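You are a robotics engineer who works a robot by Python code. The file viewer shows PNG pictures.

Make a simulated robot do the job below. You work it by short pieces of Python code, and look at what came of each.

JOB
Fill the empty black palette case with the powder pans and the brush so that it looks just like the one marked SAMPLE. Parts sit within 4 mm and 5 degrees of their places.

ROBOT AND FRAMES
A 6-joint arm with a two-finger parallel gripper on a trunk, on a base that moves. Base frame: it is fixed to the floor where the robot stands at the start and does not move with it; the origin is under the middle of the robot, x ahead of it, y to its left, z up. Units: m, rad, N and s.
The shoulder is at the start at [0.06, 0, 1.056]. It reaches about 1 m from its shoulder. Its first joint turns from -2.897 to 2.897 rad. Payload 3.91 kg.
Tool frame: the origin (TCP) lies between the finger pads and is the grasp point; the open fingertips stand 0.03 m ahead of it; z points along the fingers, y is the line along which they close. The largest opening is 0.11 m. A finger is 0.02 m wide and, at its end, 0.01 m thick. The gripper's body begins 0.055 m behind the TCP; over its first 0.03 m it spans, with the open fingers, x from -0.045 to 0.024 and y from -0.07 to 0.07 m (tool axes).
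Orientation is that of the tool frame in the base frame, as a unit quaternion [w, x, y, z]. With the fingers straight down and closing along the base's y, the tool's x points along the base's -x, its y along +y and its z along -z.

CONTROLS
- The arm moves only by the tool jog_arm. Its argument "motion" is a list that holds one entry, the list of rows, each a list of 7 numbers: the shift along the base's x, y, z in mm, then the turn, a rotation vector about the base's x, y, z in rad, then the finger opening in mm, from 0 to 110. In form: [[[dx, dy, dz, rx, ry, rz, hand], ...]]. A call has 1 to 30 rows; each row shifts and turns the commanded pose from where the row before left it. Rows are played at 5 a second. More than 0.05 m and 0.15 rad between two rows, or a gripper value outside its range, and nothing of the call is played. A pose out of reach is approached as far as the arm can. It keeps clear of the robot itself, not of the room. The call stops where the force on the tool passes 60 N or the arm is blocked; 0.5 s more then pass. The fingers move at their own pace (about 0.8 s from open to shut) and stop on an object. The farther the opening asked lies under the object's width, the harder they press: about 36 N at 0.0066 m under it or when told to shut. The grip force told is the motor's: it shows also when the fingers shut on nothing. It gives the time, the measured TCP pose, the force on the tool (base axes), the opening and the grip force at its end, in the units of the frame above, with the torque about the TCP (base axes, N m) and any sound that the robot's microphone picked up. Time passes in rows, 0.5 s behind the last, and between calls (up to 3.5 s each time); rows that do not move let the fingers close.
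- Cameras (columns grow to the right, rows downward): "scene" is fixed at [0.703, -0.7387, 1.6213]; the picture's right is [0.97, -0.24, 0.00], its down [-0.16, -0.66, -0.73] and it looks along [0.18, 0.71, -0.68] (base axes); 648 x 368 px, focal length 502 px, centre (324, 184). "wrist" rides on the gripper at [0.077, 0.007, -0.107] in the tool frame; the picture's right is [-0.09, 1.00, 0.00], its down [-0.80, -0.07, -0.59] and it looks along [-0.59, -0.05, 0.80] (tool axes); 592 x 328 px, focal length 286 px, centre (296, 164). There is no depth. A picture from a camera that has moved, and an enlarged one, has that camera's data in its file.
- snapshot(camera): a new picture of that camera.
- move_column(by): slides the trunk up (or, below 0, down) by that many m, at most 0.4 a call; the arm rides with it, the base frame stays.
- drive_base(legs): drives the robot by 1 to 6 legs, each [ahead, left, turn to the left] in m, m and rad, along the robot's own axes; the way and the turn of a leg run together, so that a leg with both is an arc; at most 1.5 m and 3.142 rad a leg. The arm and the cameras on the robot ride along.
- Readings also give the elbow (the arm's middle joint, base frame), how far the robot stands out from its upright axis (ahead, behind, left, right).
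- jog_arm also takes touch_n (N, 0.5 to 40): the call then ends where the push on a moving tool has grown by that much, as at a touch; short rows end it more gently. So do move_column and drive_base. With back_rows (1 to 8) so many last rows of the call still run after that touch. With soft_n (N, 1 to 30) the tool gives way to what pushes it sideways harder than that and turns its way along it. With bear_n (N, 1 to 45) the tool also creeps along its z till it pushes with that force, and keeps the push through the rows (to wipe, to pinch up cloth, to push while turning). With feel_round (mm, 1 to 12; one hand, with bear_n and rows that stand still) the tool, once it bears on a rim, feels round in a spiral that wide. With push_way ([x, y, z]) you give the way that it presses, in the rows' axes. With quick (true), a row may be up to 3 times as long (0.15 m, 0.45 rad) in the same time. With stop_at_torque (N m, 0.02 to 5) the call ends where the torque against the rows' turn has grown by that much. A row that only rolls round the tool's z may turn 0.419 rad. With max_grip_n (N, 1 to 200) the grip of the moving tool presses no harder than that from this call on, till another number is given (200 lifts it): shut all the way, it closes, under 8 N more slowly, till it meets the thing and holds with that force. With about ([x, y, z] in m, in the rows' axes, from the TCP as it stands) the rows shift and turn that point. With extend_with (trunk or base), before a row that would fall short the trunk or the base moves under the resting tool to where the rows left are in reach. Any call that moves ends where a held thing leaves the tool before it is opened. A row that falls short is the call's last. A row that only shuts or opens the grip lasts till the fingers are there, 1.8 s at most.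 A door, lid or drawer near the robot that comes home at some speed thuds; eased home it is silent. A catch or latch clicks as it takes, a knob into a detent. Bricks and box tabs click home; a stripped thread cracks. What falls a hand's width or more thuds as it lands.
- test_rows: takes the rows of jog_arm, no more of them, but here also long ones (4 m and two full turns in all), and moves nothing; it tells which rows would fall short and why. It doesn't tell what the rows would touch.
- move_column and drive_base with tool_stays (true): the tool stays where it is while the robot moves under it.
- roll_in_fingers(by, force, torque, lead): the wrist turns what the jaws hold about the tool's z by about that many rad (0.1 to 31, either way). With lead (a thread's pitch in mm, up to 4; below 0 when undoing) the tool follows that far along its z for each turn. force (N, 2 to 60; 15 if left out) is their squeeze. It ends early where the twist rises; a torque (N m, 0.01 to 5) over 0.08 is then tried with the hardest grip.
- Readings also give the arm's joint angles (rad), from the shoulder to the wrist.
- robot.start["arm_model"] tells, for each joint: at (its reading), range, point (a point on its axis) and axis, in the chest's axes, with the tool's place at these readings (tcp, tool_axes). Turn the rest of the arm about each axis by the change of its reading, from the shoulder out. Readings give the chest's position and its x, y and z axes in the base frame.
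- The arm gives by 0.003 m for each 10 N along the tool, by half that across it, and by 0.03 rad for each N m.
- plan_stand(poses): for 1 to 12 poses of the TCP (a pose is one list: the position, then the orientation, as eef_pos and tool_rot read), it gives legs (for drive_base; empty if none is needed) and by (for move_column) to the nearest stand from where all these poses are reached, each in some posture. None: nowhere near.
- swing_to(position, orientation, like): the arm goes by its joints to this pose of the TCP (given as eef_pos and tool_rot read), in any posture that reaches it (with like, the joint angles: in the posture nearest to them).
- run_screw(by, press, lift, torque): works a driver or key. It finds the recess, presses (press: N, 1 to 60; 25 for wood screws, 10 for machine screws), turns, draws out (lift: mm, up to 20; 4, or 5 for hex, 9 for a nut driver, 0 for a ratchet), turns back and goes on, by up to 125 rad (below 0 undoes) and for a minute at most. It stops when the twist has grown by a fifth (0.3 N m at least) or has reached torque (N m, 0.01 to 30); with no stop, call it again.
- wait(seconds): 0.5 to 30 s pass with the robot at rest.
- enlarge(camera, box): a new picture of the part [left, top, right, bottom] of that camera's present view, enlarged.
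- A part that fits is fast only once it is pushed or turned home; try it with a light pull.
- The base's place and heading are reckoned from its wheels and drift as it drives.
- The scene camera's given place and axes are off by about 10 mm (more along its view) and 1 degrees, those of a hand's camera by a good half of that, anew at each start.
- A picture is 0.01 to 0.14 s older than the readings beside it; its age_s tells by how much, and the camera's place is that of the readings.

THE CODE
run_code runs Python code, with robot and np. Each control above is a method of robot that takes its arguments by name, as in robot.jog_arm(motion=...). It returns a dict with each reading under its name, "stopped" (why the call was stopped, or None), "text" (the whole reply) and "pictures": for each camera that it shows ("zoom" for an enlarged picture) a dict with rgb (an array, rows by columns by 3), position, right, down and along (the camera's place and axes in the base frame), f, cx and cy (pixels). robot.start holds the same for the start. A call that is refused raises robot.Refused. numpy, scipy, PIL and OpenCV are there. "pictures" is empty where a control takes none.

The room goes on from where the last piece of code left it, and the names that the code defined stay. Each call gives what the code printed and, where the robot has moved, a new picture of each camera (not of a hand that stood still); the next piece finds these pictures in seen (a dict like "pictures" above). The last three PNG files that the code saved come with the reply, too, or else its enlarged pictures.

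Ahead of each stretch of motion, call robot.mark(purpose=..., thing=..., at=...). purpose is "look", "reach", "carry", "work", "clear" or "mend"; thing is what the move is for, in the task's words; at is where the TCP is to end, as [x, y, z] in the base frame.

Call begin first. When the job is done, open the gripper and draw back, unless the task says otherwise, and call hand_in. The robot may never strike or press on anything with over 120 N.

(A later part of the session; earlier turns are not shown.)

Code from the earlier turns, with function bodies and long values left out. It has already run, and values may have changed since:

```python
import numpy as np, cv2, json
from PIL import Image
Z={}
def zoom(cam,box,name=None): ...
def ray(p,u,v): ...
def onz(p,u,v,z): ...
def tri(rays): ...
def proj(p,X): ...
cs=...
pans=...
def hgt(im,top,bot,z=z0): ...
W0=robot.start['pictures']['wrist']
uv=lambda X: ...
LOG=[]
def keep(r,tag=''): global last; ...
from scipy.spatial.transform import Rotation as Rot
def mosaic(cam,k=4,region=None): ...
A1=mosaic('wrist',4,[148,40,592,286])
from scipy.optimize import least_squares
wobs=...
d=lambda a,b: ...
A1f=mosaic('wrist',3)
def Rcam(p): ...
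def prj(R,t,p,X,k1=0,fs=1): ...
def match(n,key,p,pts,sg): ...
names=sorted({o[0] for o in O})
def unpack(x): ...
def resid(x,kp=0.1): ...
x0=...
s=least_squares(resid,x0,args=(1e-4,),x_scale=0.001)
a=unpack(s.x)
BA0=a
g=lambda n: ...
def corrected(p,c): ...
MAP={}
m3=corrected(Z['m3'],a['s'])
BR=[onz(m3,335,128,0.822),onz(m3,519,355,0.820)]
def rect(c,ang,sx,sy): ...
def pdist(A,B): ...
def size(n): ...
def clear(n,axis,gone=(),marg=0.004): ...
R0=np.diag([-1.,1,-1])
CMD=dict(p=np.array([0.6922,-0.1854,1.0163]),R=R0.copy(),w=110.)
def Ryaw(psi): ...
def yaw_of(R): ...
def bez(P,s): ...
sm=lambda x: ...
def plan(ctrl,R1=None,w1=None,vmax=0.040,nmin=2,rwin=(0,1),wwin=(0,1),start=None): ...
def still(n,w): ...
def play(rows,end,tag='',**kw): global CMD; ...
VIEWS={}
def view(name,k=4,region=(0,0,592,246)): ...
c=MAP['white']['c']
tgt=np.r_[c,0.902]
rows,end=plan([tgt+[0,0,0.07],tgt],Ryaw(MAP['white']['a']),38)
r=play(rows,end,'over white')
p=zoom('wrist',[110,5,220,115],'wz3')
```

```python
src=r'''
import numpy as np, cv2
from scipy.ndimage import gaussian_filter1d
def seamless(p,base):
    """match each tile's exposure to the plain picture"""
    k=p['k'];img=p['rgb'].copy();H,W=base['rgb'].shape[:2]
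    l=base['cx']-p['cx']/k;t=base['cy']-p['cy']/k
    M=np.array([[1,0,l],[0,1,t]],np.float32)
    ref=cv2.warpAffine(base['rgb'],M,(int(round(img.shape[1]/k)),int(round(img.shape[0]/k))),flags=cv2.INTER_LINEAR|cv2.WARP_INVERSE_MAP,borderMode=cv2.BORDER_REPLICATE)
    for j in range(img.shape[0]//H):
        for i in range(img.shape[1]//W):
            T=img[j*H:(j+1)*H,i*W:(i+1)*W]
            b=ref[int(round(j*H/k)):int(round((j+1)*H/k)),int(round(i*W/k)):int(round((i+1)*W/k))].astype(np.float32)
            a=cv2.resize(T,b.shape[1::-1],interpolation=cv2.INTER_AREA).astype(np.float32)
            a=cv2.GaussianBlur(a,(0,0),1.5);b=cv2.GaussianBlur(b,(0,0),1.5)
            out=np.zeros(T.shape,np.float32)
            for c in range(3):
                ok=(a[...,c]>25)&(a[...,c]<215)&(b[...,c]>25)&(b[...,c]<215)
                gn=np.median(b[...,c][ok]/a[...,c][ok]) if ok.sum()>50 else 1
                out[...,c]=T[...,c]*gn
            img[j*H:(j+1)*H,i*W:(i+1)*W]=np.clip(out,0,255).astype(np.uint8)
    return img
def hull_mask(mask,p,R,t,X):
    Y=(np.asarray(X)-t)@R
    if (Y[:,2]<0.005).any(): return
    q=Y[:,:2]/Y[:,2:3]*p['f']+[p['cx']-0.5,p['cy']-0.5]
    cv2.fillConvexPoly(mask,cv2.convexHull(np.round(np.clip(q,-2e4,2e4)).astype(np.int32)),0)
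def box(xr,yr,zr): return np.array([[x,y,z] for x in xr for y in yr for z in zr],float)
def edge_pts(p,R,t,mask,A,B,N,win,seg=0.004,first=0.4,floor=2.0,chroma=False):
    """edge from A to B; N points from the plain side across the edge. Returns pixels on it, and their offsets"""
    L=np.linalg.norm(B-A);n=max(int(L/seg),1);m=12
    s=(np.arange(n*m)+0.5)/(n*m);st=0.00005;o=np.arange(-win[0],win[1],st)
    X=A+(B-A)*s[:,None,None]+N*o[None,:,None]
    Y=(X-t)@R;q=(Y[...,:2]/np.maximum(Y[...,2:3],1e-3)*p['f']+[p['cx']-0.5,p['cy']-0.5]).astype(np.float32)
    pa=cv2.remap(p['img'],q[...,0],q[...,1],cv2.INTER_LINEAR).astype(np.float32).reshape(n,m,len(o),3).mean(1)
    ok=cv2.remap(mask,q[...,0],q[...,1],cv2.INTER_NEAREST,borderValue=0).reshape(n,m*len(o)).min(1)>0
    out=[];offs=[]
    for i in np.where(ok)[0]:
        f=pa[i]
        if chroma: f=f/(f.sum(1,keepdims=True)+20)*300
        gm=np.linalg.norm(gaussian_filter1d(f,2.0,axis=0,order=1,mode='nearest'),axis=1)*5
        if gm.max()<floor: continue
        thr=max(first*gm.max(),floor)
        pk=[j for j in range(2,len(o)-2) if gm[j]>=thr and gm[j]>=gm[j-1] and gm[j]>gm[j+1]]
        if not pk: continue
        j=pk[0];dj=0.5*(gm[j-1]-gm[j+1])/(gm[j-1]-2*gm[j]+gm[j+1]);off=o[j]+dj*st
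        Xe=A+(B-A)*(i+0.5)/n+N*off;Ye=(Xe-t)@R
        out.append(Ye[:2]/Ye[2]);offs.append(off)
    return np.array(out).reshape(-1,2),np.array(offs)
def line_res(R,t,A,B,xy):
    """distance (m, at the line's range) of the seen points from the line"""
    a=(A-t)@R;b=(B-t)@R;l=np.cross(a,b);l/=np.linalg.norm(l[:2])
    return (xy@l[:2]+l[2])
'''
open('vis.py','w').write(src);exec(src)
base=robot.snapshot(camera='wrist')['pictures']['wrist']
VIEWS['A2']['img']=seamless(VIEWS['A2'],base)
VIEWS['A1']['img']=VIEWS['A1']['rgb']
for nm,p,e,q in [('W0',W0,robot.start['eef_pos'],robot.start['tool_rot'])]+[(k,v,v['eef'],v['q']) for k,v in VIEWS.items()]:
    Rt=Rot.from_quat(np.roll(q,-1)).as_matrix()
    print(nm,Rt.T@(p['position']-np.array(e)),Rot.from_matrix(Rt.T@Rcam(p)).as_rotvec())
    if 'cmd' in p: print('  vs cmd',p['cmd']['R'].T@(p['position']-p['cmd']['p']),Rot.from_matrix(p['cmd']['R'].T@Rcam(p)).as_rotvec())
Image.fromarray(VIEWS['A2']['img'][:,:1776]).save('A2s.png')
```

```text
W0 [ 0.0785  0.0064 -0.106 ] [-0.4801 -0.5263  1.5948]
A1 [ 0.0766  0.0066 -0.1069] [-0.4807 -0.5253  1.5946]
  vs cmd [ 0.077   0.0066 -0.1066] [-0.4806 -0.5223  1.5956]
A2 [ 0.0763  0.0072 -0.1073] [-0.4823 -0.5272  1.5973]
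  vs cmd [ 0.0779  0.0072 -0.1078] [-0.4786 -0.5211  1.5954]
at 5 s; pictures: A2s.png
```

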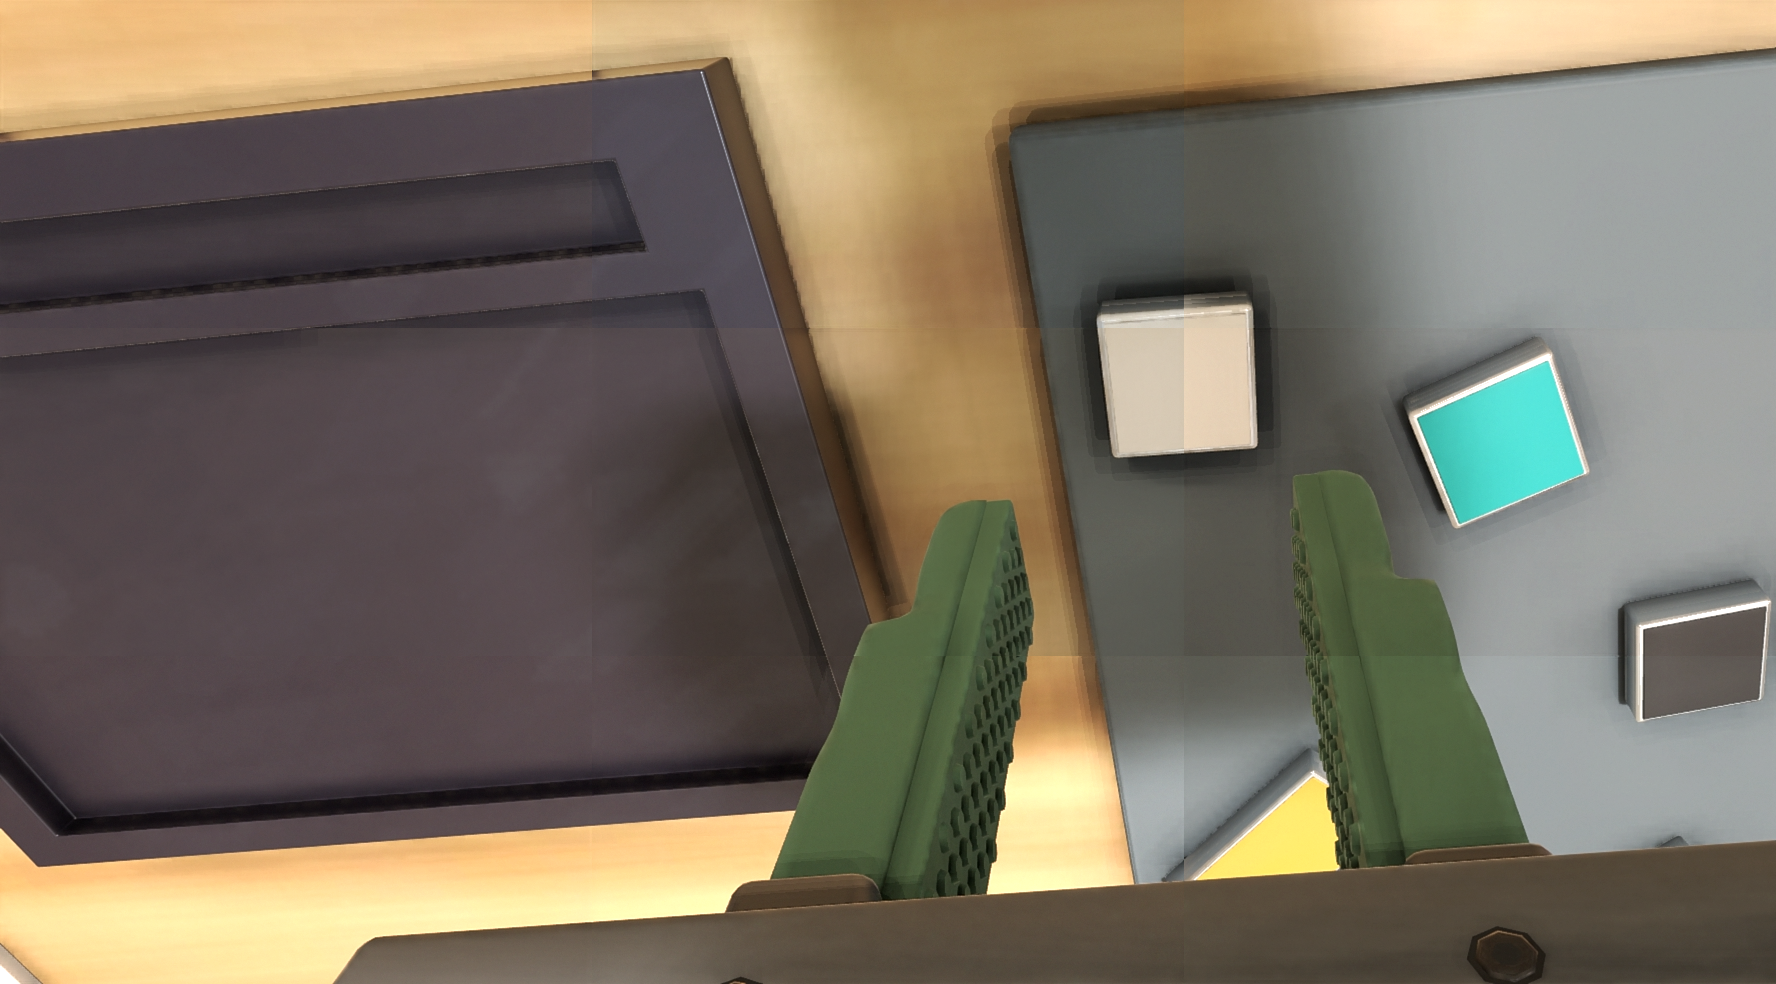

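```python
src2=r'''
from scipy.optimize import least_squares
from scipy.spatial.transform import Rotation as Rot
def rv2R(v): return cv2.Rodrigues(np.asarray(v,float))[0]
def Rz(a): return np.array([[np.cos(a),-np.sin(a),0],[np.sin(a),np.cos(a),0],[0,0,1]])
def campose(Pm,vn):
    p=VIEWS[vn];R=p['R0'];t=p['position']
    d=Pm['v_'+vn];R=rv2R(d[3:])@R;t=t+d[:3]
    m=Pm['mount'];return R@rv2R(m[3:]),t+R@m[:3]
def mount_in_tool(Pm):
    """camera pose in the tool frame"""
    m=Pm['mount'];return RM0@rv2R(m[3:]),TM0+RM0@m[:3]
def toolpose(Pm,vn):
    R,t=campose(Pm,vn);Rm,tm=mount_in_tool(Pm);Rt=R@Rm.T;return Rt,t-Rt@tm
def psize(Pm,n): return [k*Pm['pan'][0]-Pm['pan'][1] for k in MAP[n]['n']]
def rect_edges(c,R,x0,x1,y0,y1,out,cut=0.0015):
    P=lambda x,y:c+R@np.array([x,y,0]);s=1 if out else -1
    return [(P(x1,y0+cut),P(x1,y1-cut),s*R[:,0]),(P(x0,y0+cut),P(x0,y1-cut),-s*R[:,0]),(P(x0+cut,y1),P(x1-cut,y1),s*R[:,1]),(P(x0+cut,y0),P(x1-cut,y0),-s*R[:,1])]
def caseframe(Pm):
    c=Pm['case'];return np.array([c[0],c[1],Pm['z'][1]]),Rz(c[2])
def edges(Pm,o):
    if o=='case':
        c,R=caseframe(Pm);hu,hv,of,on,ov,s0,s1,sv=Pm['dims']
        return rect_edges(c,R,-hu,hu,-hv,hv,False,0.003)+rect_edges(c,R,-on,of,-ov,ov,True,0.003)+rect_edges(c,R,-s1,-s0,-sv,sv,False,0.003)
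    if o[0]=='@':
        n=o[1:];q=Pm[o];c,R=caseframe(Pm);c=c+R@np.array([q[0],q[1],0]);c[2]=Pm['z'][2];R=R@Rz(q[2])
        sx,sy=[k*Pm['pan'][0]-Pm['pan'][1] for k in CELL[n][2:]]
    else:
        q=Pm[o];c=np.array([q[0],q[1],Pm['z'][0]]);R=Rz(q[2]);sx,sy=psize(Pm,o)
    return rect_edges(c,R,-sx/2,sx/2,-sy/2,sy/2,True)
def occl(Pm,vn,extra=()):
    p=VIEWS[vn];H,W=p['rgb'].shape[:2];m=np.full((H,W),255,np.uint8);m[:3]=0;m[-3:]=0;m[:,:3]=0;m[:,-3:]=0
    for x in range(592,W,592): m[:,x-2:x+2]=0
    for y in range(328,H,328): m[y-2:y+2]=0
    Rm,tm=mount_in_tool(Pm);w=p['w']/2
    for s in (1,-1):
        hull_mask(m,p,Rm,tm,box((-.012,.012),(s*(w-.001),s*(w+.012)),(0.0,.031)))
        hull_mask(m,p,Rm,tm,box((-.014,.014),(s*(w-.001),s*(w+.019)),(-.06,.013)))
    k=p['f']/285.7;poly=(np.array([[85,229],[484,203],[530,250],[530,330],[40,330],[40,290]])-[296,164])*k+[p['cx'],p['cy']]
    cv2.fillPoly(m,[poly.astype(np.int32)],0)
    for X in extra: hull_mask(m,p,Rm,tm,X)
    return m
def measure(Pm,vn,objs,win,extra=(),skip=None):
    p=VIEWS[vn];p['img']=p['rgb'];R,t=campose(Pm,vn);m=occl(Pm,vn,extra);out=[]
    for o in objs:
        for i,(A,B,N) in enumerate(edges(Pm,o)):
            if ((np.array([A,B])-t)@R)[:,2].max()<0.03: continue
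            nm=o.lstrip('@');neutral=nm in('white','gray','black','case')
            xy,off=edge_pts(p,R,t,m,A,B,N,win,seg=0.006 if o=='case' else 0.003,first=0.3 if neutral else 0.6,floor=2.5 if neutral else 6,chroma=not neutral)
            if skip is not None and len(xy):
                kp=skip(o,i,xy,R,t);xy=xy[kp]
            if len(xy): out.append((vn,o,i,xy))
    return out
def solve(Pm,free,prior,obs,extra=None,sig=0.0006,ret_cov=False):
    keys=list(free);x0=np.concatenate([Pm[k] for k in keys]);idx=np.cumsum([0]+[len(Pm[k]) for k in keys])
    def setx(x):
        Q=dict(Pm)
        for i,k in enumerate(keys):Q[k]=x[idx[i]:idx[i+1]]
        return Q
    def f(x):
        Q=setx(x);cp={};ed={};r=[]
        for vn,o,i,xy in obs:
            if vn not in cp:cp[vn]=campose(Q,vn)
            if o not in ed:ed[o]=edges(Q,o)
            e=line_res(*cp[vn],ed[o][i][0],ed[o][i][1],xy)/sig
            e=np.sign(e)*np.sqrt(np.log1p(e*e))
            r.append(e/np.sqrt(max(len(e)/6,1)))
        for k in keys:
            if k in prior:r.append((Q[k]-prior[k][0])/prior[k][1])
        if extra:r.append(extra(Q))
        return np.concatenate(r)
    s=least_squares(f,x0,x_scale=0.001,diff_step=None,max_nfev=60)
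    Q=setx(s.x)
    if ret_cov:
        sd=np.sqrt(np.diag(np.linalg.pinv(s.jac.T@s.jac)));return Q,{k:sd[idx[i]:idx[i+1]] for i,k in enumerate(keys)}
    return Q
def obs_res(Pm,obs):
    out={}
    for vn,o,i,xy in obs:
        R,t=campose(Pm,vn);A,B,N=edges(Pm,o)[i];d=np.c_[xy,np.ones(len(xy))]@R.T;X=t+d*((A[2]-t[2])/d[:,2])[:,None]
        out.setdefault((vn,o),{})[i]=(round(float(np.median((X-A)@N))*1000,2),len(xy))
    return out
def draw(Pm,vn,objs,obs,fn,crop=None):
    p=VIEWS[vn];im=p['rgb'].copy();R,t=campose(Pm,vn)
    px=lambda xy:np.round((xy*p['f']+[p['cx']-.5,p['cy']-.5])*16).astype(int)
    for o in objs:
        for A,B,N in edges(Pm,o):
            Y=(np.array([A,B])-t)@R
            if Y[:,2].min()>0.02:q=px(Y[:,:2]/Y[:,2:]);cv2.line(im,tuple(map(int,q[0])),tuple(map(int,q[1])),(0,255,255),1,cv2.LINE_AA,4)
    for v,o,i,xy in obs:
        if v==vn:
            for q in px(xy):cv2.circle(im,tuple(map(int,q)),32,(255,0,0),-1,cv2.LINE_AA,4)
    if crop:im=im[crop[1]:crop[3],crop[0]:crop[2]]
    Image.fromarray(im).save(fn)
'''
open('vis2.py','w').write(src2);exec(src2)
RM0=rv2R([-0.4808,-0.5262,1.5953]);TM0=np.array([0.0770,0.0068,-0.1068])
CELL=dict(pink4=(0,0,2,2),beige=(0,2,1,2),purple1=(0,4,1,1),brown1=(0,5,1,1),red2=(0,6,2,1),red1=(1,2,1,1),gold=(1,3,2,1),pink1=(1,4,1,1),gray=(1,5,1,1),green=(2,0,1,1),orange=(2,1,1,1),black=(2,2,1,1),brown4=(2,4,2,2),teal=(2,6,1,1),purple2=(3,0,1,2),white=(3,2,1,1),blue=(3,3,1,1),yellow=(3,6,1,1))
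cc=(g('inNL')+g('inFR'))/2;ca=np.radians(13.55);Rc_=Rz(ca)[:2,:2]
L={k:Rc_.T@(g(k)-cc) for k in cs};print(L)
PM=dict(mount=BA0['m'].copy(),z=np.array([0.812,0.8115,0.8135]),pan=np.array([0.0281,0.0031]),case=np.r_[cc,ca],
 dims=np.array([0.0566,0.0984,L['outFL'][0],-L['outNL'][0],0.1093,-L['slFL'][0],-L['slNL'][0],0.0914]))
for n,m in MAP.items():PM[n]=np.r_[m['c'],m['a']]
for vn,p in VIEWS.items():p['R0']=Rcam(p);PM['v_'+vn]=np.zeros(6)
PRI={'mount':(np.zeros(6),np.array([.005,.005,.008,.007,.007,.007])),'z':(PM['z'].copy(),np.full(3,0.02)),'pan':(PM['pan'].copy(),np.array([.002,.002]))}
VP=(np.zeros(6),np.array([.0006]*3+[.002]*3))
for vn in VIEWS:PRI['v_'+vn]=VP
for n in MAP:PRI[n]=(PM[n].copy(),np.array([.01,.01,.1]))
# hand-picked points for a start
cpt=lambda Q,n:(lambda c,R,d:c+R@np.array({'inNL':(-d[0],d[1]),'inNR':(-d[0],-d[1]),'inFR':(d[0],-d[1]),'inFL':(d[0],d[1]),'outNL':(-d[3],d[4]),'outNR':(-d[3],-d[4]),'outFR':(d[2],-d[4]),'outFL':(d[2],d[4]),'slNL':(-d[6],d[7]),'slFL':(-d[5],d[7]),'slNR':(-d[6],-d[7]),'slFR':(-d[5],-d[7])}[n]+(0,)))(*caseframe(Q),Q['dims'])
cp2={'outNL':(701,69),'slNL':(616,159),'slFL':(647,251),'inNL':(705,289),'inFR':(59,836),'outFR':(38,866)}
pc={'A1':dict(white=[(1322,268),(1420,243),(1411,320),(1318,345)],teal=[(1514,286),(1614,228),(1632,293),(1535,344)],black=[(1657,381),(1757,346),(1749,414),(1655,444)],yellow=[(1615,580),(1688,532),(1726,566),(1655,612)]),
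'A2':dict(white=[(1098,316),(1252,305),(1257,447),(1113,457)],teal=[(1409,414),(1551,351),(1589,473),(1457,527)],black=[(1636,625),(1771,597),(1763,699),(1638,721)],purple2=[(2023,184),(2349,186),(2263,342),(1958,343)],beige=[(1891,494),(2032,483),(1949,704),(1826,713)],green=[(2094,658),(2208,563),(2288,613),(2174,703)])}
FING=[('A1',(163,363),-1,1),('A1',(202,472),-1,-1),('A1',(966,293),1,1),('A1',(955,414),1,-1),('A2',(1008,500),-1,1),('A2',(1033,612),-1,-1),('A2',(1294,476),1,1)]
PM['tip']=np.array([0.009,0.0,0.030]);PRI['tip']=(PM['tip'].copy(),np.array([0.002,0.001,0.0003]))
def fing_res(Q):
    Rm,tm=mount_in_tool(Q);r=[]
    for vn,q,sy,sx in FING:
        p=VIEWS[vn];X=np.array([sx*Q['tip'][0],sy*(p['w']/2+Q['tip'][1]),Q['tip'][2]]);r+=list((prj(Rm,tm,p,X)-q)/2.5)
    return np.array(r)
def pts_res(Q):
    r=[]
    for vn,d in (('A1',wobs),('A2',cp2)):
        for n,q in d.items():r+=list((prj(*campose(Q,vn),VIEWS[vn],cpt(Q,n))-q)/2)
    for vn,d in pc.items():
        R,t=campose(Q,vn)
        for n,qs in d.items():
            sx,sy=psize(Q,n);X=np.c_[rect(Q[n],Q[n][2],sx+.002,sy+.002),np.full(4,Q['z'][0])];pr=prj(R,t,VIEWS[vn],X)
            qs=np.array(qs,float);sh=pr.mean(0)-qs.mean(0)
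            for q in qs:r+=list((pr[np.argmin(np.linalg.norm(pr-q-sh,axis=1))]-q)/2)
    return np.r_[r,fing_res(Q)]
seenp=['white','teal','black','yellow','purple2','beige','green']
free=['mount','z','pan','case','dims','tip','v_A1','v_A2']+seenp
PM,sd=solve(PM,free,PRI,[],pts_res,ret_cov=True)
for k in free:print(k,PM[k],sd[k])
print(np.abs(pts_res(PM)).max(),fing_res(PM))
```

```text
{'outFL': array([0.0648, 0.1095]), 'outNL': array([-0.0907,  0.1095]), 'outNR': array([-0.0903, -0.1093]), 'outFR': array([ 0.066 , -0.1096]), 'inFL': array([0.0561, 0.0982]), 'inNL': array([-0.0568,  0.0985]), 'inNR': array([-0.0565, -0.0984]), 'inFR': array([ 0.0568, -0.0985]), 'slFL': array([-0.0644,  0.0914]), 'slNL': array([-0.079 ,  0.0914]), 'slNR': array([-0.0785, -0.0913]), 'slFR': array([-0.0639, -0.0915])}
mount [ 0.0023 -0.0023 -0.0084  0.007   0.0087  0.0076] [0.0005 0.0006 0.0012 0.0036 0.0027 0.0023]
z [0.8178 0.816  0.8135] [0.0018 0.0016 0.02  ]
pan [0.0279 0.0031] [0.0004 0.0004]
case [ 0.8536 -0.1192  0.2333] [0.0013 0.0007 0.0035]
dims [0.0562 0.0981 0.065  0.0899 0.1091 0.0637 0.0783 0.0909] [0.0005 0.0004 0.0007 0.0006 0.0005 0.0005 0.0006 0.0004]
tip [0.0096 0.001  0.03  ] [0.0002 0.0003 0.0003]
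v_A1 [-0.0001  0.0001  0.0001  0.0008 -0.0001  0.0003] [0.0006 0.0006 0.0006 0.0016 0.0018 0.0015]
v_A2 [ 0.0002 -0.0002 -0.0001 -0.0002  0.0004 -0.0001] [0.0005 0.0006 0.0006 0.0016 0.0018 0.0016]
white [0.781  0.0473 0.2139] [0.001  0.0007 0.0088]
teal [0.7845 0.1089 0.6032] [0.0011 0.001  0.0091]
black [0.8279 0.1671 0.38  ] [0.0013 0.0013 0.0103]
yellow [ 0.9039  0.1909 -0.6698] [0.0017 0.0016 0.0194]
purple2 [0.7371 0.2096 0.1403] [0.0011 0.0016 0.0062]
beige [0.808  0.207  0.2373] [0.0013 0.0016 0.008 ]
green [ 0.8074  0.268  -0.3381] [0.0014 0.0021 0.0119]
1.282359276606769 [-0.2172 -0.6419 -0.1958  0.0651  0.6337  0.4338 -0.4631 -0.5723  0.797   0.0127 -0.1525  0.489  -0.2941  0.1398]
at 5 s; pictures: none, as the robot has not moved
```

```python
OBJ={'A1':['case','white','teal','black','yellow'],'A2':['case','white','teal','black','purple2','beige','green']}
for win in [(0.0012,0.0012),(0.0007,0.0007)]:
    OBS={vn:measure(PM,vn,o,win) for vn,o in OBJ.items()};obs=sum(OBS.values(),[])
    PM,sd=solve(PM,free,PRI,obs,fing_res,ret_cov=True)
for k in free:print(k,PM[k],sd[k])
for k,v in obs_res(PM,obs).items():print(k,v)
draw(PM,'A2',OBJ['A2'],obs,'d.png',(0,0,2368,900))
print(toolpose(PM,'A2'),mount_in_tool(PM))
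```

```text
mount [ 0.003  -0.0018 -0.0083  0.01    0.0047  0.007 ] [0.0004 0.0004 0.0012 0.002  0.0021 0.0021]
z [0.818  0.8165 0.8135] [0.0015 0.0015 0.02  ]
pan [0.0278 0.003 ] [0.0002 0.0001]
case [ 0.8528 -0.1201  0.2334] [0.0011 0.0006 0.0025]
dims [0.0561 0.0986 0.0654 0.0896 0.1095 0.0634 0.0779 0.0916] [0.0002 0.0003 0.0003 0.0003 0.0004 0.0002 0.0003 0.0003]
tip [0.0095 0.001  0.03  ] [0.0002 0.0003 0.0003]
v_A1 [ 0.      0.0002  0.0004  0.0012 -0.0003  0.0006] [0.0005 0.0006 0.0005 0.0014 0.0016 0.0014]
v_A2 [ 0.0001 -0.0003 -0.0005 -0.001   0.0008 -0.0006] [0.0005 0.0006 0.0005 0.0014 0.0016 0.0014]
white [0.7812 0.0471 0.2128] [0.0009 0.0006 0.0054]
teal [0.7844 0.1083 0.5986] [0.001  0.0008 0.0049]
black [0.8277 0.1663 0.3668] [0.0011 0.001  0.0051]
yellow [ 0.9034  0.1892 -0.6875] [0.0013 0.0012 0.01  ]
purple2 [0.7369 0.2087 0.1402] [0.001  0.0011 0.0034]
beige [0.8074 0.2057 0.2297] [0.0011 0.0011 0.005 ]
green [ 0.8071  0.2664 -0.3473] [0.0012 0.0014 0.0061]
('A1', 'case') {0: (0.03, 21), 1: (0.05, 22), 3: (-0.06, 16), 4: (-0.0, 17), 5: (-0.17, 32), 6: (-0.0, 6), 7: (0.02, 21), 8: (0.03, 20), 9: (-0.09, 24), 11: (0.13, 1)}
('A1', 'white') {0: (0.12, 3), 1: (0.17, 7), 2: (0.09, 7), 3: (0.01, 6)}
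('A1', 'teal') {0: (-0.14, 5), 1: (-0.06, 7), 2: (-0.07, 7), 3: (0.01, 6)}
('A1', 'black') {0: (0.15, 7), 1: (0.02, 7), 2: (0.05, 7), 3: (0.05, 7)}
('A1', 'yellow') {0: (-0.06, 7), 1: (-0.06, 7), 3: (0.01, 7)}
('A2', 'case') {0: (-0.02, 25), 1: (0.0, 15), 2: (-0.01, 9), 3: (0.03, 2), 4: (0.0, 26), 5: (0.03, 17), 6: (-0.01, 12), 7: (0.04, 1), 8: (-0.01, 17), 9: (0.01, 15), 10: (-0.03, 1)}
('A2', 'white') {0: (0.09, 6), 1: (0.04, 3), 2: (-0.1, 6), 3: (-0.02, 7)}
('A2', 'teal') {0: (-0.05, 7), 1: (-0.05, 7), 2: (-0.01, 7), 3: (-0.1, 5)}
('A2', 'black') {0: (-0.0, 7), 1: (0.02, 7), 2: (-0.01, 6), 3: (-0.01, 6)}
('A2', 'purple2') {0: (-0.0, 16), 1: (-0.0, 16), 2: (-0.0, 6), 3: (-0.0, 6)}
('A2', 'beige') {1: (0.0, 7), 2: (0.48, 12), 3: (0.05, 15)}
('A2', 'green') {0: (0.0, 7), 1: (0.0, 7), 2: (0.21, 5), 3: (0.09, 6)}
(array([[-0.9736, -0.228 , -0.0055],
       [-0.228 ,  0.9737, -0.0005],
       [ 0.0055,  0.0008, -1.    ]]), array([0.7838, 0.0438, 0.9021])) (array([[-0.0894, -0.8067, -0.5842],
       [ 0.996 , -0.0764, -0.0469],
       [-0.0068, -0.586 ,  0.8103]]), array([ 0.0831,  0.0103, -0.1124]))
at 5 s; pictures: none, as the robot has not moved
```

View /workdir/runs/start0/d.png

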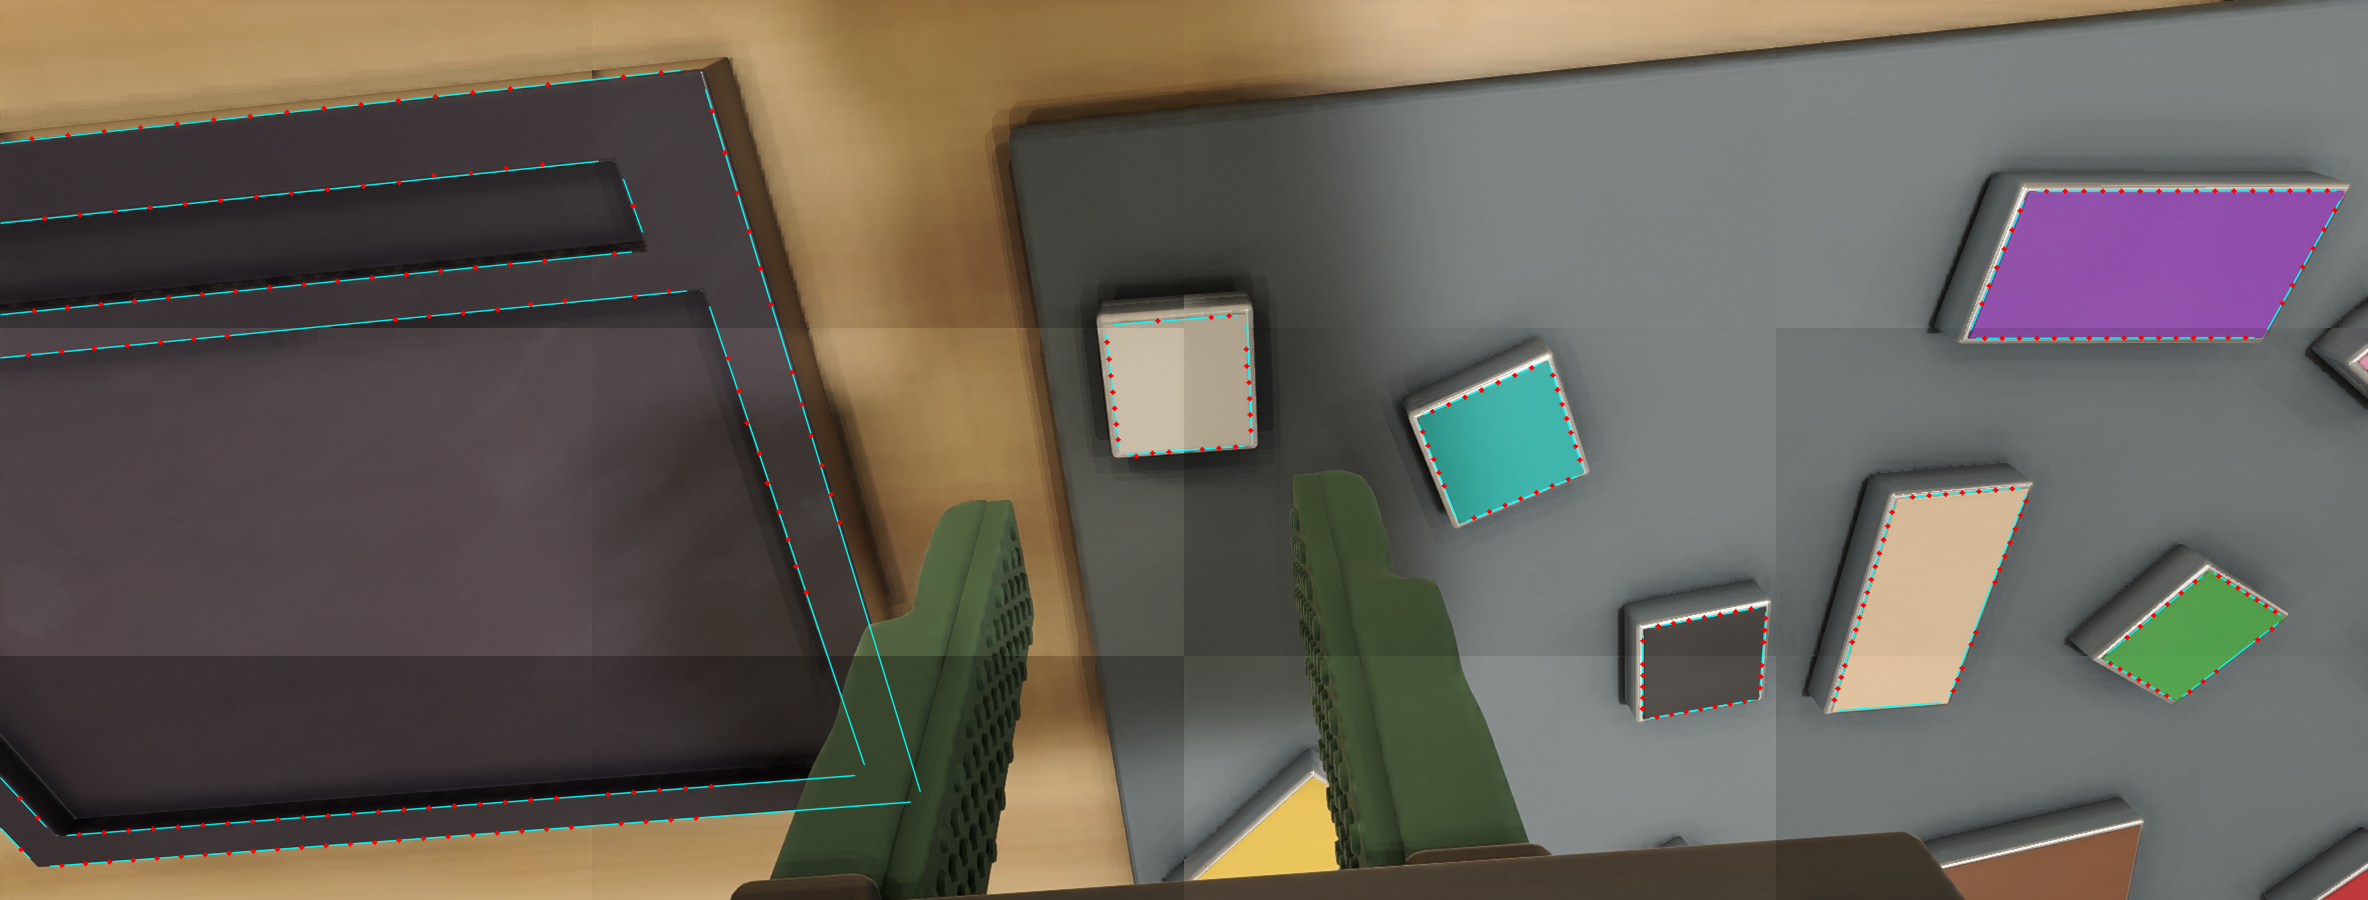

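```python
def to_cmd(Dp,DR,vn):
    Rt,tt=toolpose(PM,vn);c=VIEWS[vn]['cmd']
    return c['p']+(np.array(Dp)-tt),DR@Rt.T@c['R']
def newview(vn,k=4,region=(0,0,592,246)):
    p=view(vn,k,region);p['R0']=Rcam(p);PM['v_'+vn]=np.zeros(6);PRI['v_'+vn]=VP;return p
def report(vn,Q=None):
    Q=Q or PM;Rt,tt=toolpose(Q,vn);p=VIEWS[vn];c=p['cmd']
    print(vn,'tool',tt,'yaw',round(yaw_of(Rt),4),'tilt',Rt[:2,2].round(4),'true-cmd',((tt-c['p'])*1000).round(2),Rot.from_matrix(Rt@c['R'].T).as_rotvec().round(4),'true-eef',((tt-p['eef'])*1000).round(1),'v',(Q['v_'+vn]*1000).round(1))
tp,tR=to_cmd([*PM['white'][:2],0.856],Ryaw(PM['white'][2]),'A2')
rows,end=plan([tp+[0,0,0.015],tp],tR,36,vmax=0.018)
r=play(rows,end,'hover white')
newview('A3');OBJ['A3']=['case','white','teal','black','purple2','beige','green','yellow']
free=['mount','z','pan','case','dims','tip','v_A1','v_A2','v_A3']+seenp
for win in [(0.0015,0.0015),(0.0007,0.0007)]:
    OBS={vn:measure(PM,vn,o,win) for vn,o in OBJ.items()};obs=sum(OBS.values(),[])
    PM,sd=solve(PM,free,PRI,obs,fing_res,ret_cov=True)
for k in free:print(k,PM[k],sd[k])
for k,v in obs_res(PM,OBS['A3']).items():print(k,v)
for vn in VIEWS:report(vn)
draw(PM,'A3',OBJ['A3'],obs,'d.png',(300,0,2200,984))
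```

```text
hover white t 6.6 pos [0.7809 0.0472 0.8551] q [ 0.002 -0.108  0.994  0.   ] F [0.2, 0.8, -0.3] w 0.0357 g 0.2 stop None
   cmd [0.7826 0.0471 0.8559] read-cmd mm [-1.7  0.1 -0.8] rot [0.0001 0.0015 0.0043] rows 4
mount [ 0.003  -0.0014 -0.0083  0.0123  0.0046  0.0069] [0.0003 0.0004 0.0012 0.0016 0.0018 0.0019]
z [0.8171 0.8156 0.8135] [0.0013 0.0013 0.02  ]
pan [0.0284 0.0034] [0.0001 0.0001]
case [ 0.8529 -0.1201  0.2326] [0.001  0.0005 0.0023]
dims [0.0561 0.0989 0.0655 0.0898 0.1097 0.0635 0.078  0.0917] [0.0002 0.0003 0.0002 0.0003 0.0003 0.0002 0.0002 0.0003]
tip [0.0095 0.001  0.03  ] [0.0002 0.0003 0.0003]
v_A1 [-0.      0.0001  0.0004  0.0013 -0.0007  0.0002] [0.0005 0.0006 0.0005 0.0012 0.0014 0.0011]
v_A2 [ 0.0003  0.0003 -0.0007 -0.0015  0.0014 -0.0014] [0.0004 0.0004 0.0004 0.0012 0.0013 0.0011]
v_A3 [-0.0001 -0.0005  0.0003  0.0003 -0.0002  0.0012] [0.0004 0.0004 0.0004 0.0012 0.0013 0.0011]
white [0.7814 0.0475 0.2116] [0.0008 0.0005 0.004 ]
teal [0.7846 0.1089 0.5979] [0.0008 0.0006 0.004 ]
black [0.828  0.1668 0.3652] [0.001  0.0008 0.0044]
yellow [ 0.9039  0.1899 -0.6881] [0.0011 0.0009 0.01  ]
purple2 [0.7371 0.2098 0.1391] [0.0009 0.0009 0.0029]
beige [0.8079 0.2064 0.2283] [0.001  0.0009 0.0039]
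green [ 0.8074  0.2671 -0.3483] [0.001  0.0011 0.005 ]
('A3', 'case') {0: (-0.06, 1), 1: (0.01, 13), 2: (-0.02, 8), 5: (0.01, 10), 6: (0.0, 10), 8: (0.01, 11), 9: (-0.0, 9)}
('A3', 'white') {0: (0.08, 6), 1: (0.02, 6), 2: (-0.29, 7), 3: (-0.03, 7)}
('A3', 'teal') {0: (-0.07, 5), 1: (-0.07, 6), 2: (0.0, 7)}
('A3', 'black') {1: (-0.01, 6), 2: (0.01, 5), 3: (-0.0, 3)}
('A3', 'purple2') {0: (0.04, 10), 1: (0.02, 6), 3: (-0.0, 6)}
('A3', 'beige') {0: (0.04, 4), 1: (0.03, 7), 2: (0.47, 15), 3: (0.04, 11)}
('A3', 'green') {0: (-0.02, 7), 2: (0.14, 1), 3: (0.06, 6)}
A1 tool [ 0.692  -0.185   1.0163] yaw 0.0011 tilt [-0.0018  0.0035] true-cmd [-0.22  0.4   0.02] [0.0035 0.0018 0.0011] true-eef [0.4 0.2 0.5] v [-0.   0.1  0.4  1.3 -0.7  0.2]
A2 tool [0.7839 0.0443 0.9018] yaw 0.2292 tilt [-0.0062 -0.0009] true-cmd [-1.33  0.41 -0.2 ] [-0.0009  0.0062 -0.0001] true-eef [ 0.8  0.6 -0.2] v [ 0.3  0.3 -0.7 -1.5  1.4 -1.4]
A3 tool [0.7816 0.0487 0.8552] yaw 0.214 tilt [0.0057 0.0029] true-cmd [-0.96  1.55 -0.68] [ 0.0025 -0.0002  0.0018] true-eef [0.7 1.5 0.1] v [-0.1 -0.5  0.3  0.3 -0.2  1.2]
at 7 s; pictures: scene, wrist, d.png
```

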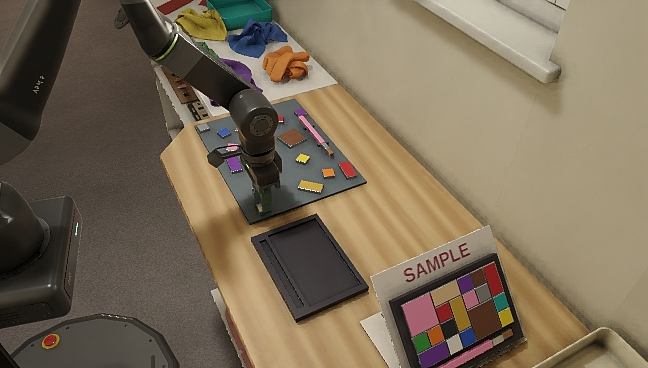

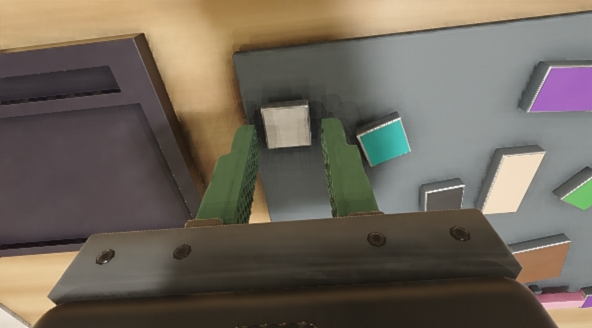

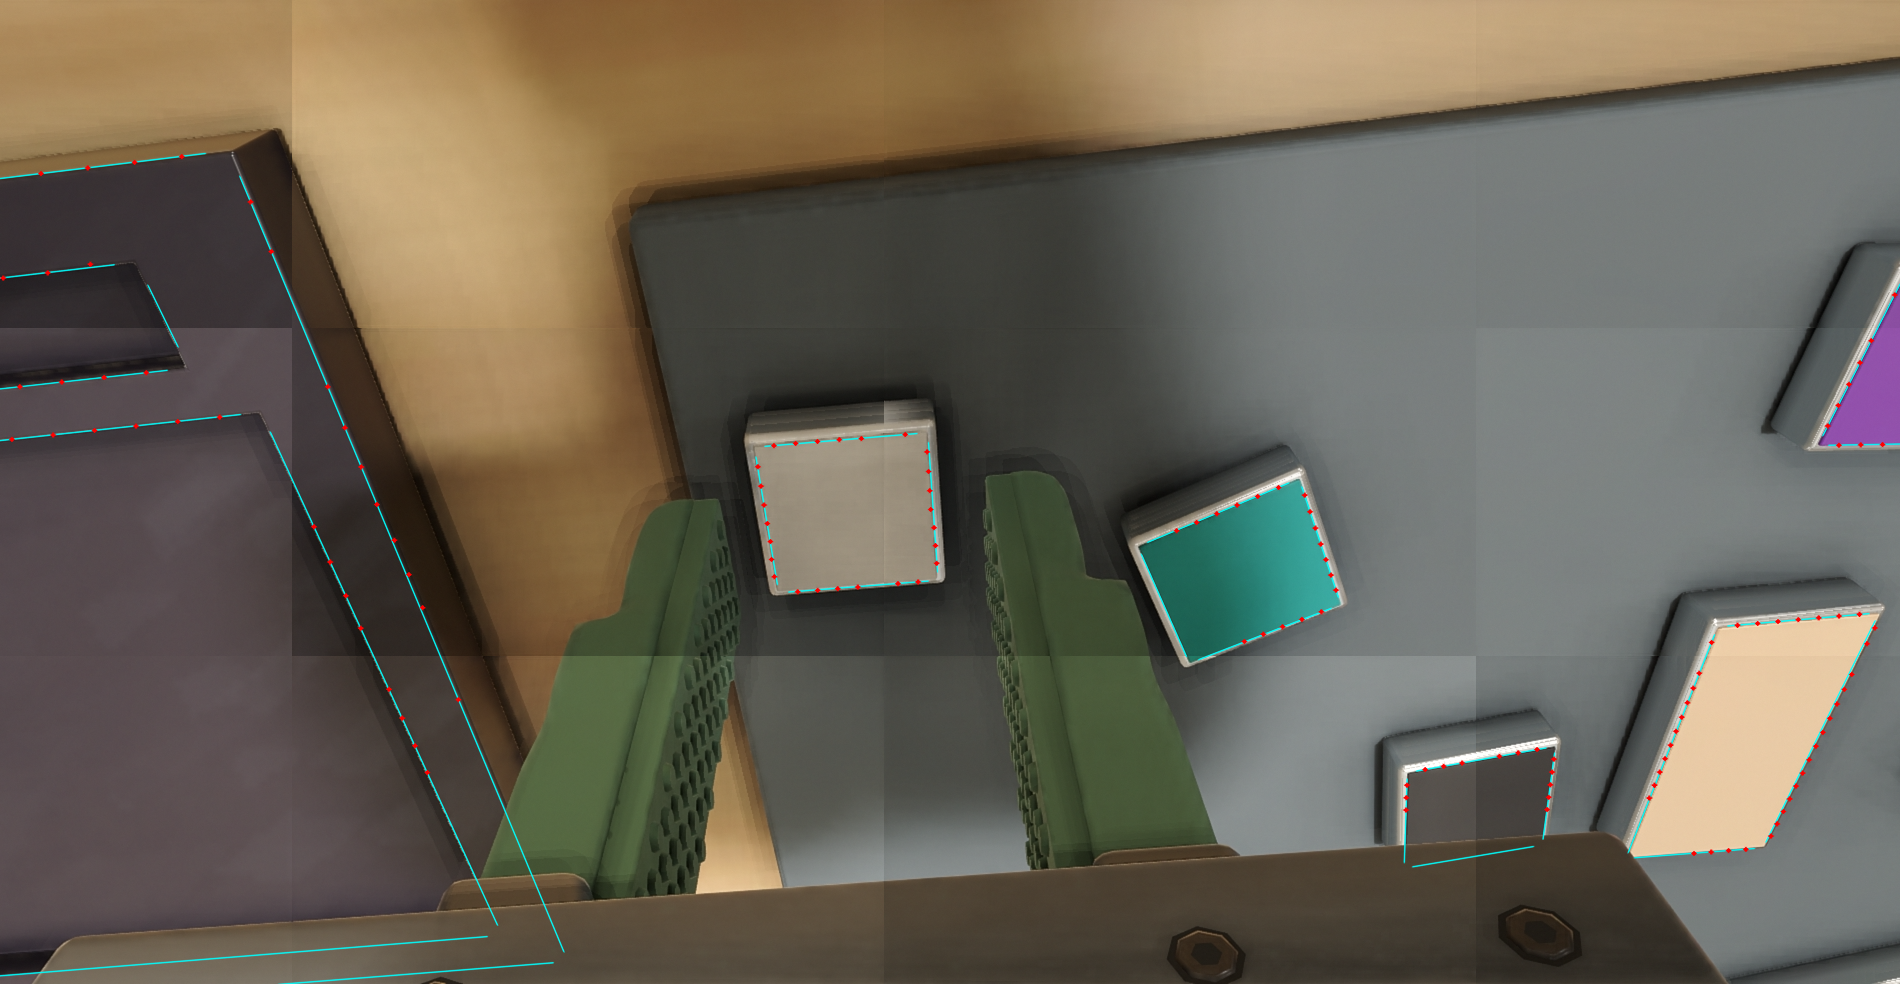

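```python
tp,tR=to_cmd([*PM['white'][:2],PM['z'][0]+0.03-0.0045],Ryaw(PM['white'][2]),'A3')
rows,end=plan([tp+[0,0,0.005],tp],tR,36,vmax=0.008,nmin=3)
rows+=still(1,36)+still(1,0);end['w']=0.
r=play(rows,end,'grip white',max_grip_n=10)
newview('A4');OBJ['A4']=['case','teal','black','purple2','beige','green']
for win in [(0.0015,0.0015),(0.0007,0.0007)]:
    ob=measure(PM,'A4',OBJ['A4'],win)
    PM=solve(PM,['v_A4'],PRI,ob)
OBS['A4']=ob
for k,v in obs_res(PM,ob).items():print(k,v)
report('A4')
draw(PM,'A4',OBJ['A4']+['white'],ob,'d.png',(300,0,2200,984))
p=zoom('wrist',[240,105,240+592/6,105+328/6],'wz1')
p=zoom('scene',[220,175,328,236],'sz')
```

```text
grip white t 8.8 pos [0.7821 0.0462 0.8424] q [-0.002 -0.105  0.994 -0.001] F [-0.5, -0.5, -0.8] w 0.0269 g 9.7 stop None
   cmd [0.7823 0.046  0.8433] read-cmd mm [-0.2  0.2 -0.9] rot [0.0001 0.0036 0.0007] rows 5
('A4', 'case') {1: (0.01, 11), 2: (-0.01, 9), 5: (0.01, 9), 6: (-0.03, 12), 8: (-0.01, 10), 9: (0.02, 4)}
('A4', 'teal') {0: (-0.09, 6), 1: (-0.04, 7), 2: (-0.02, 7), 3: (-0.06, 6)}
('A4', 'black') {1: (0.0, 6)}
('A4', 'purple2') {0: (0.02, 6), 1: (0.04, 2), 3: (0.01, 6)}
('A4', 'beige') {0: (0.06, 4), 1: (0.02, 5), 2: (0.48, 16), 3: (0.03, 13)}
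('A4', 'green') {0: (-0.02, 2), 3: (0.0, 1)}
A4 tool [0.7819 0.0465 0.8431] yaw 0.2087 tilt [-0.0044 -0.0014] true-cmd [-0.45  0.53 -0.24] [ 0.0011  0.0042 -0.001 ] true-eef [-0.2  0.3  0.7] v [ 0.5 -0.1 -0.6 -0.6 -0.3 -2.3]
at 9 s; pictures: scene, wrist, d.png, wz1.png, sz.png
```

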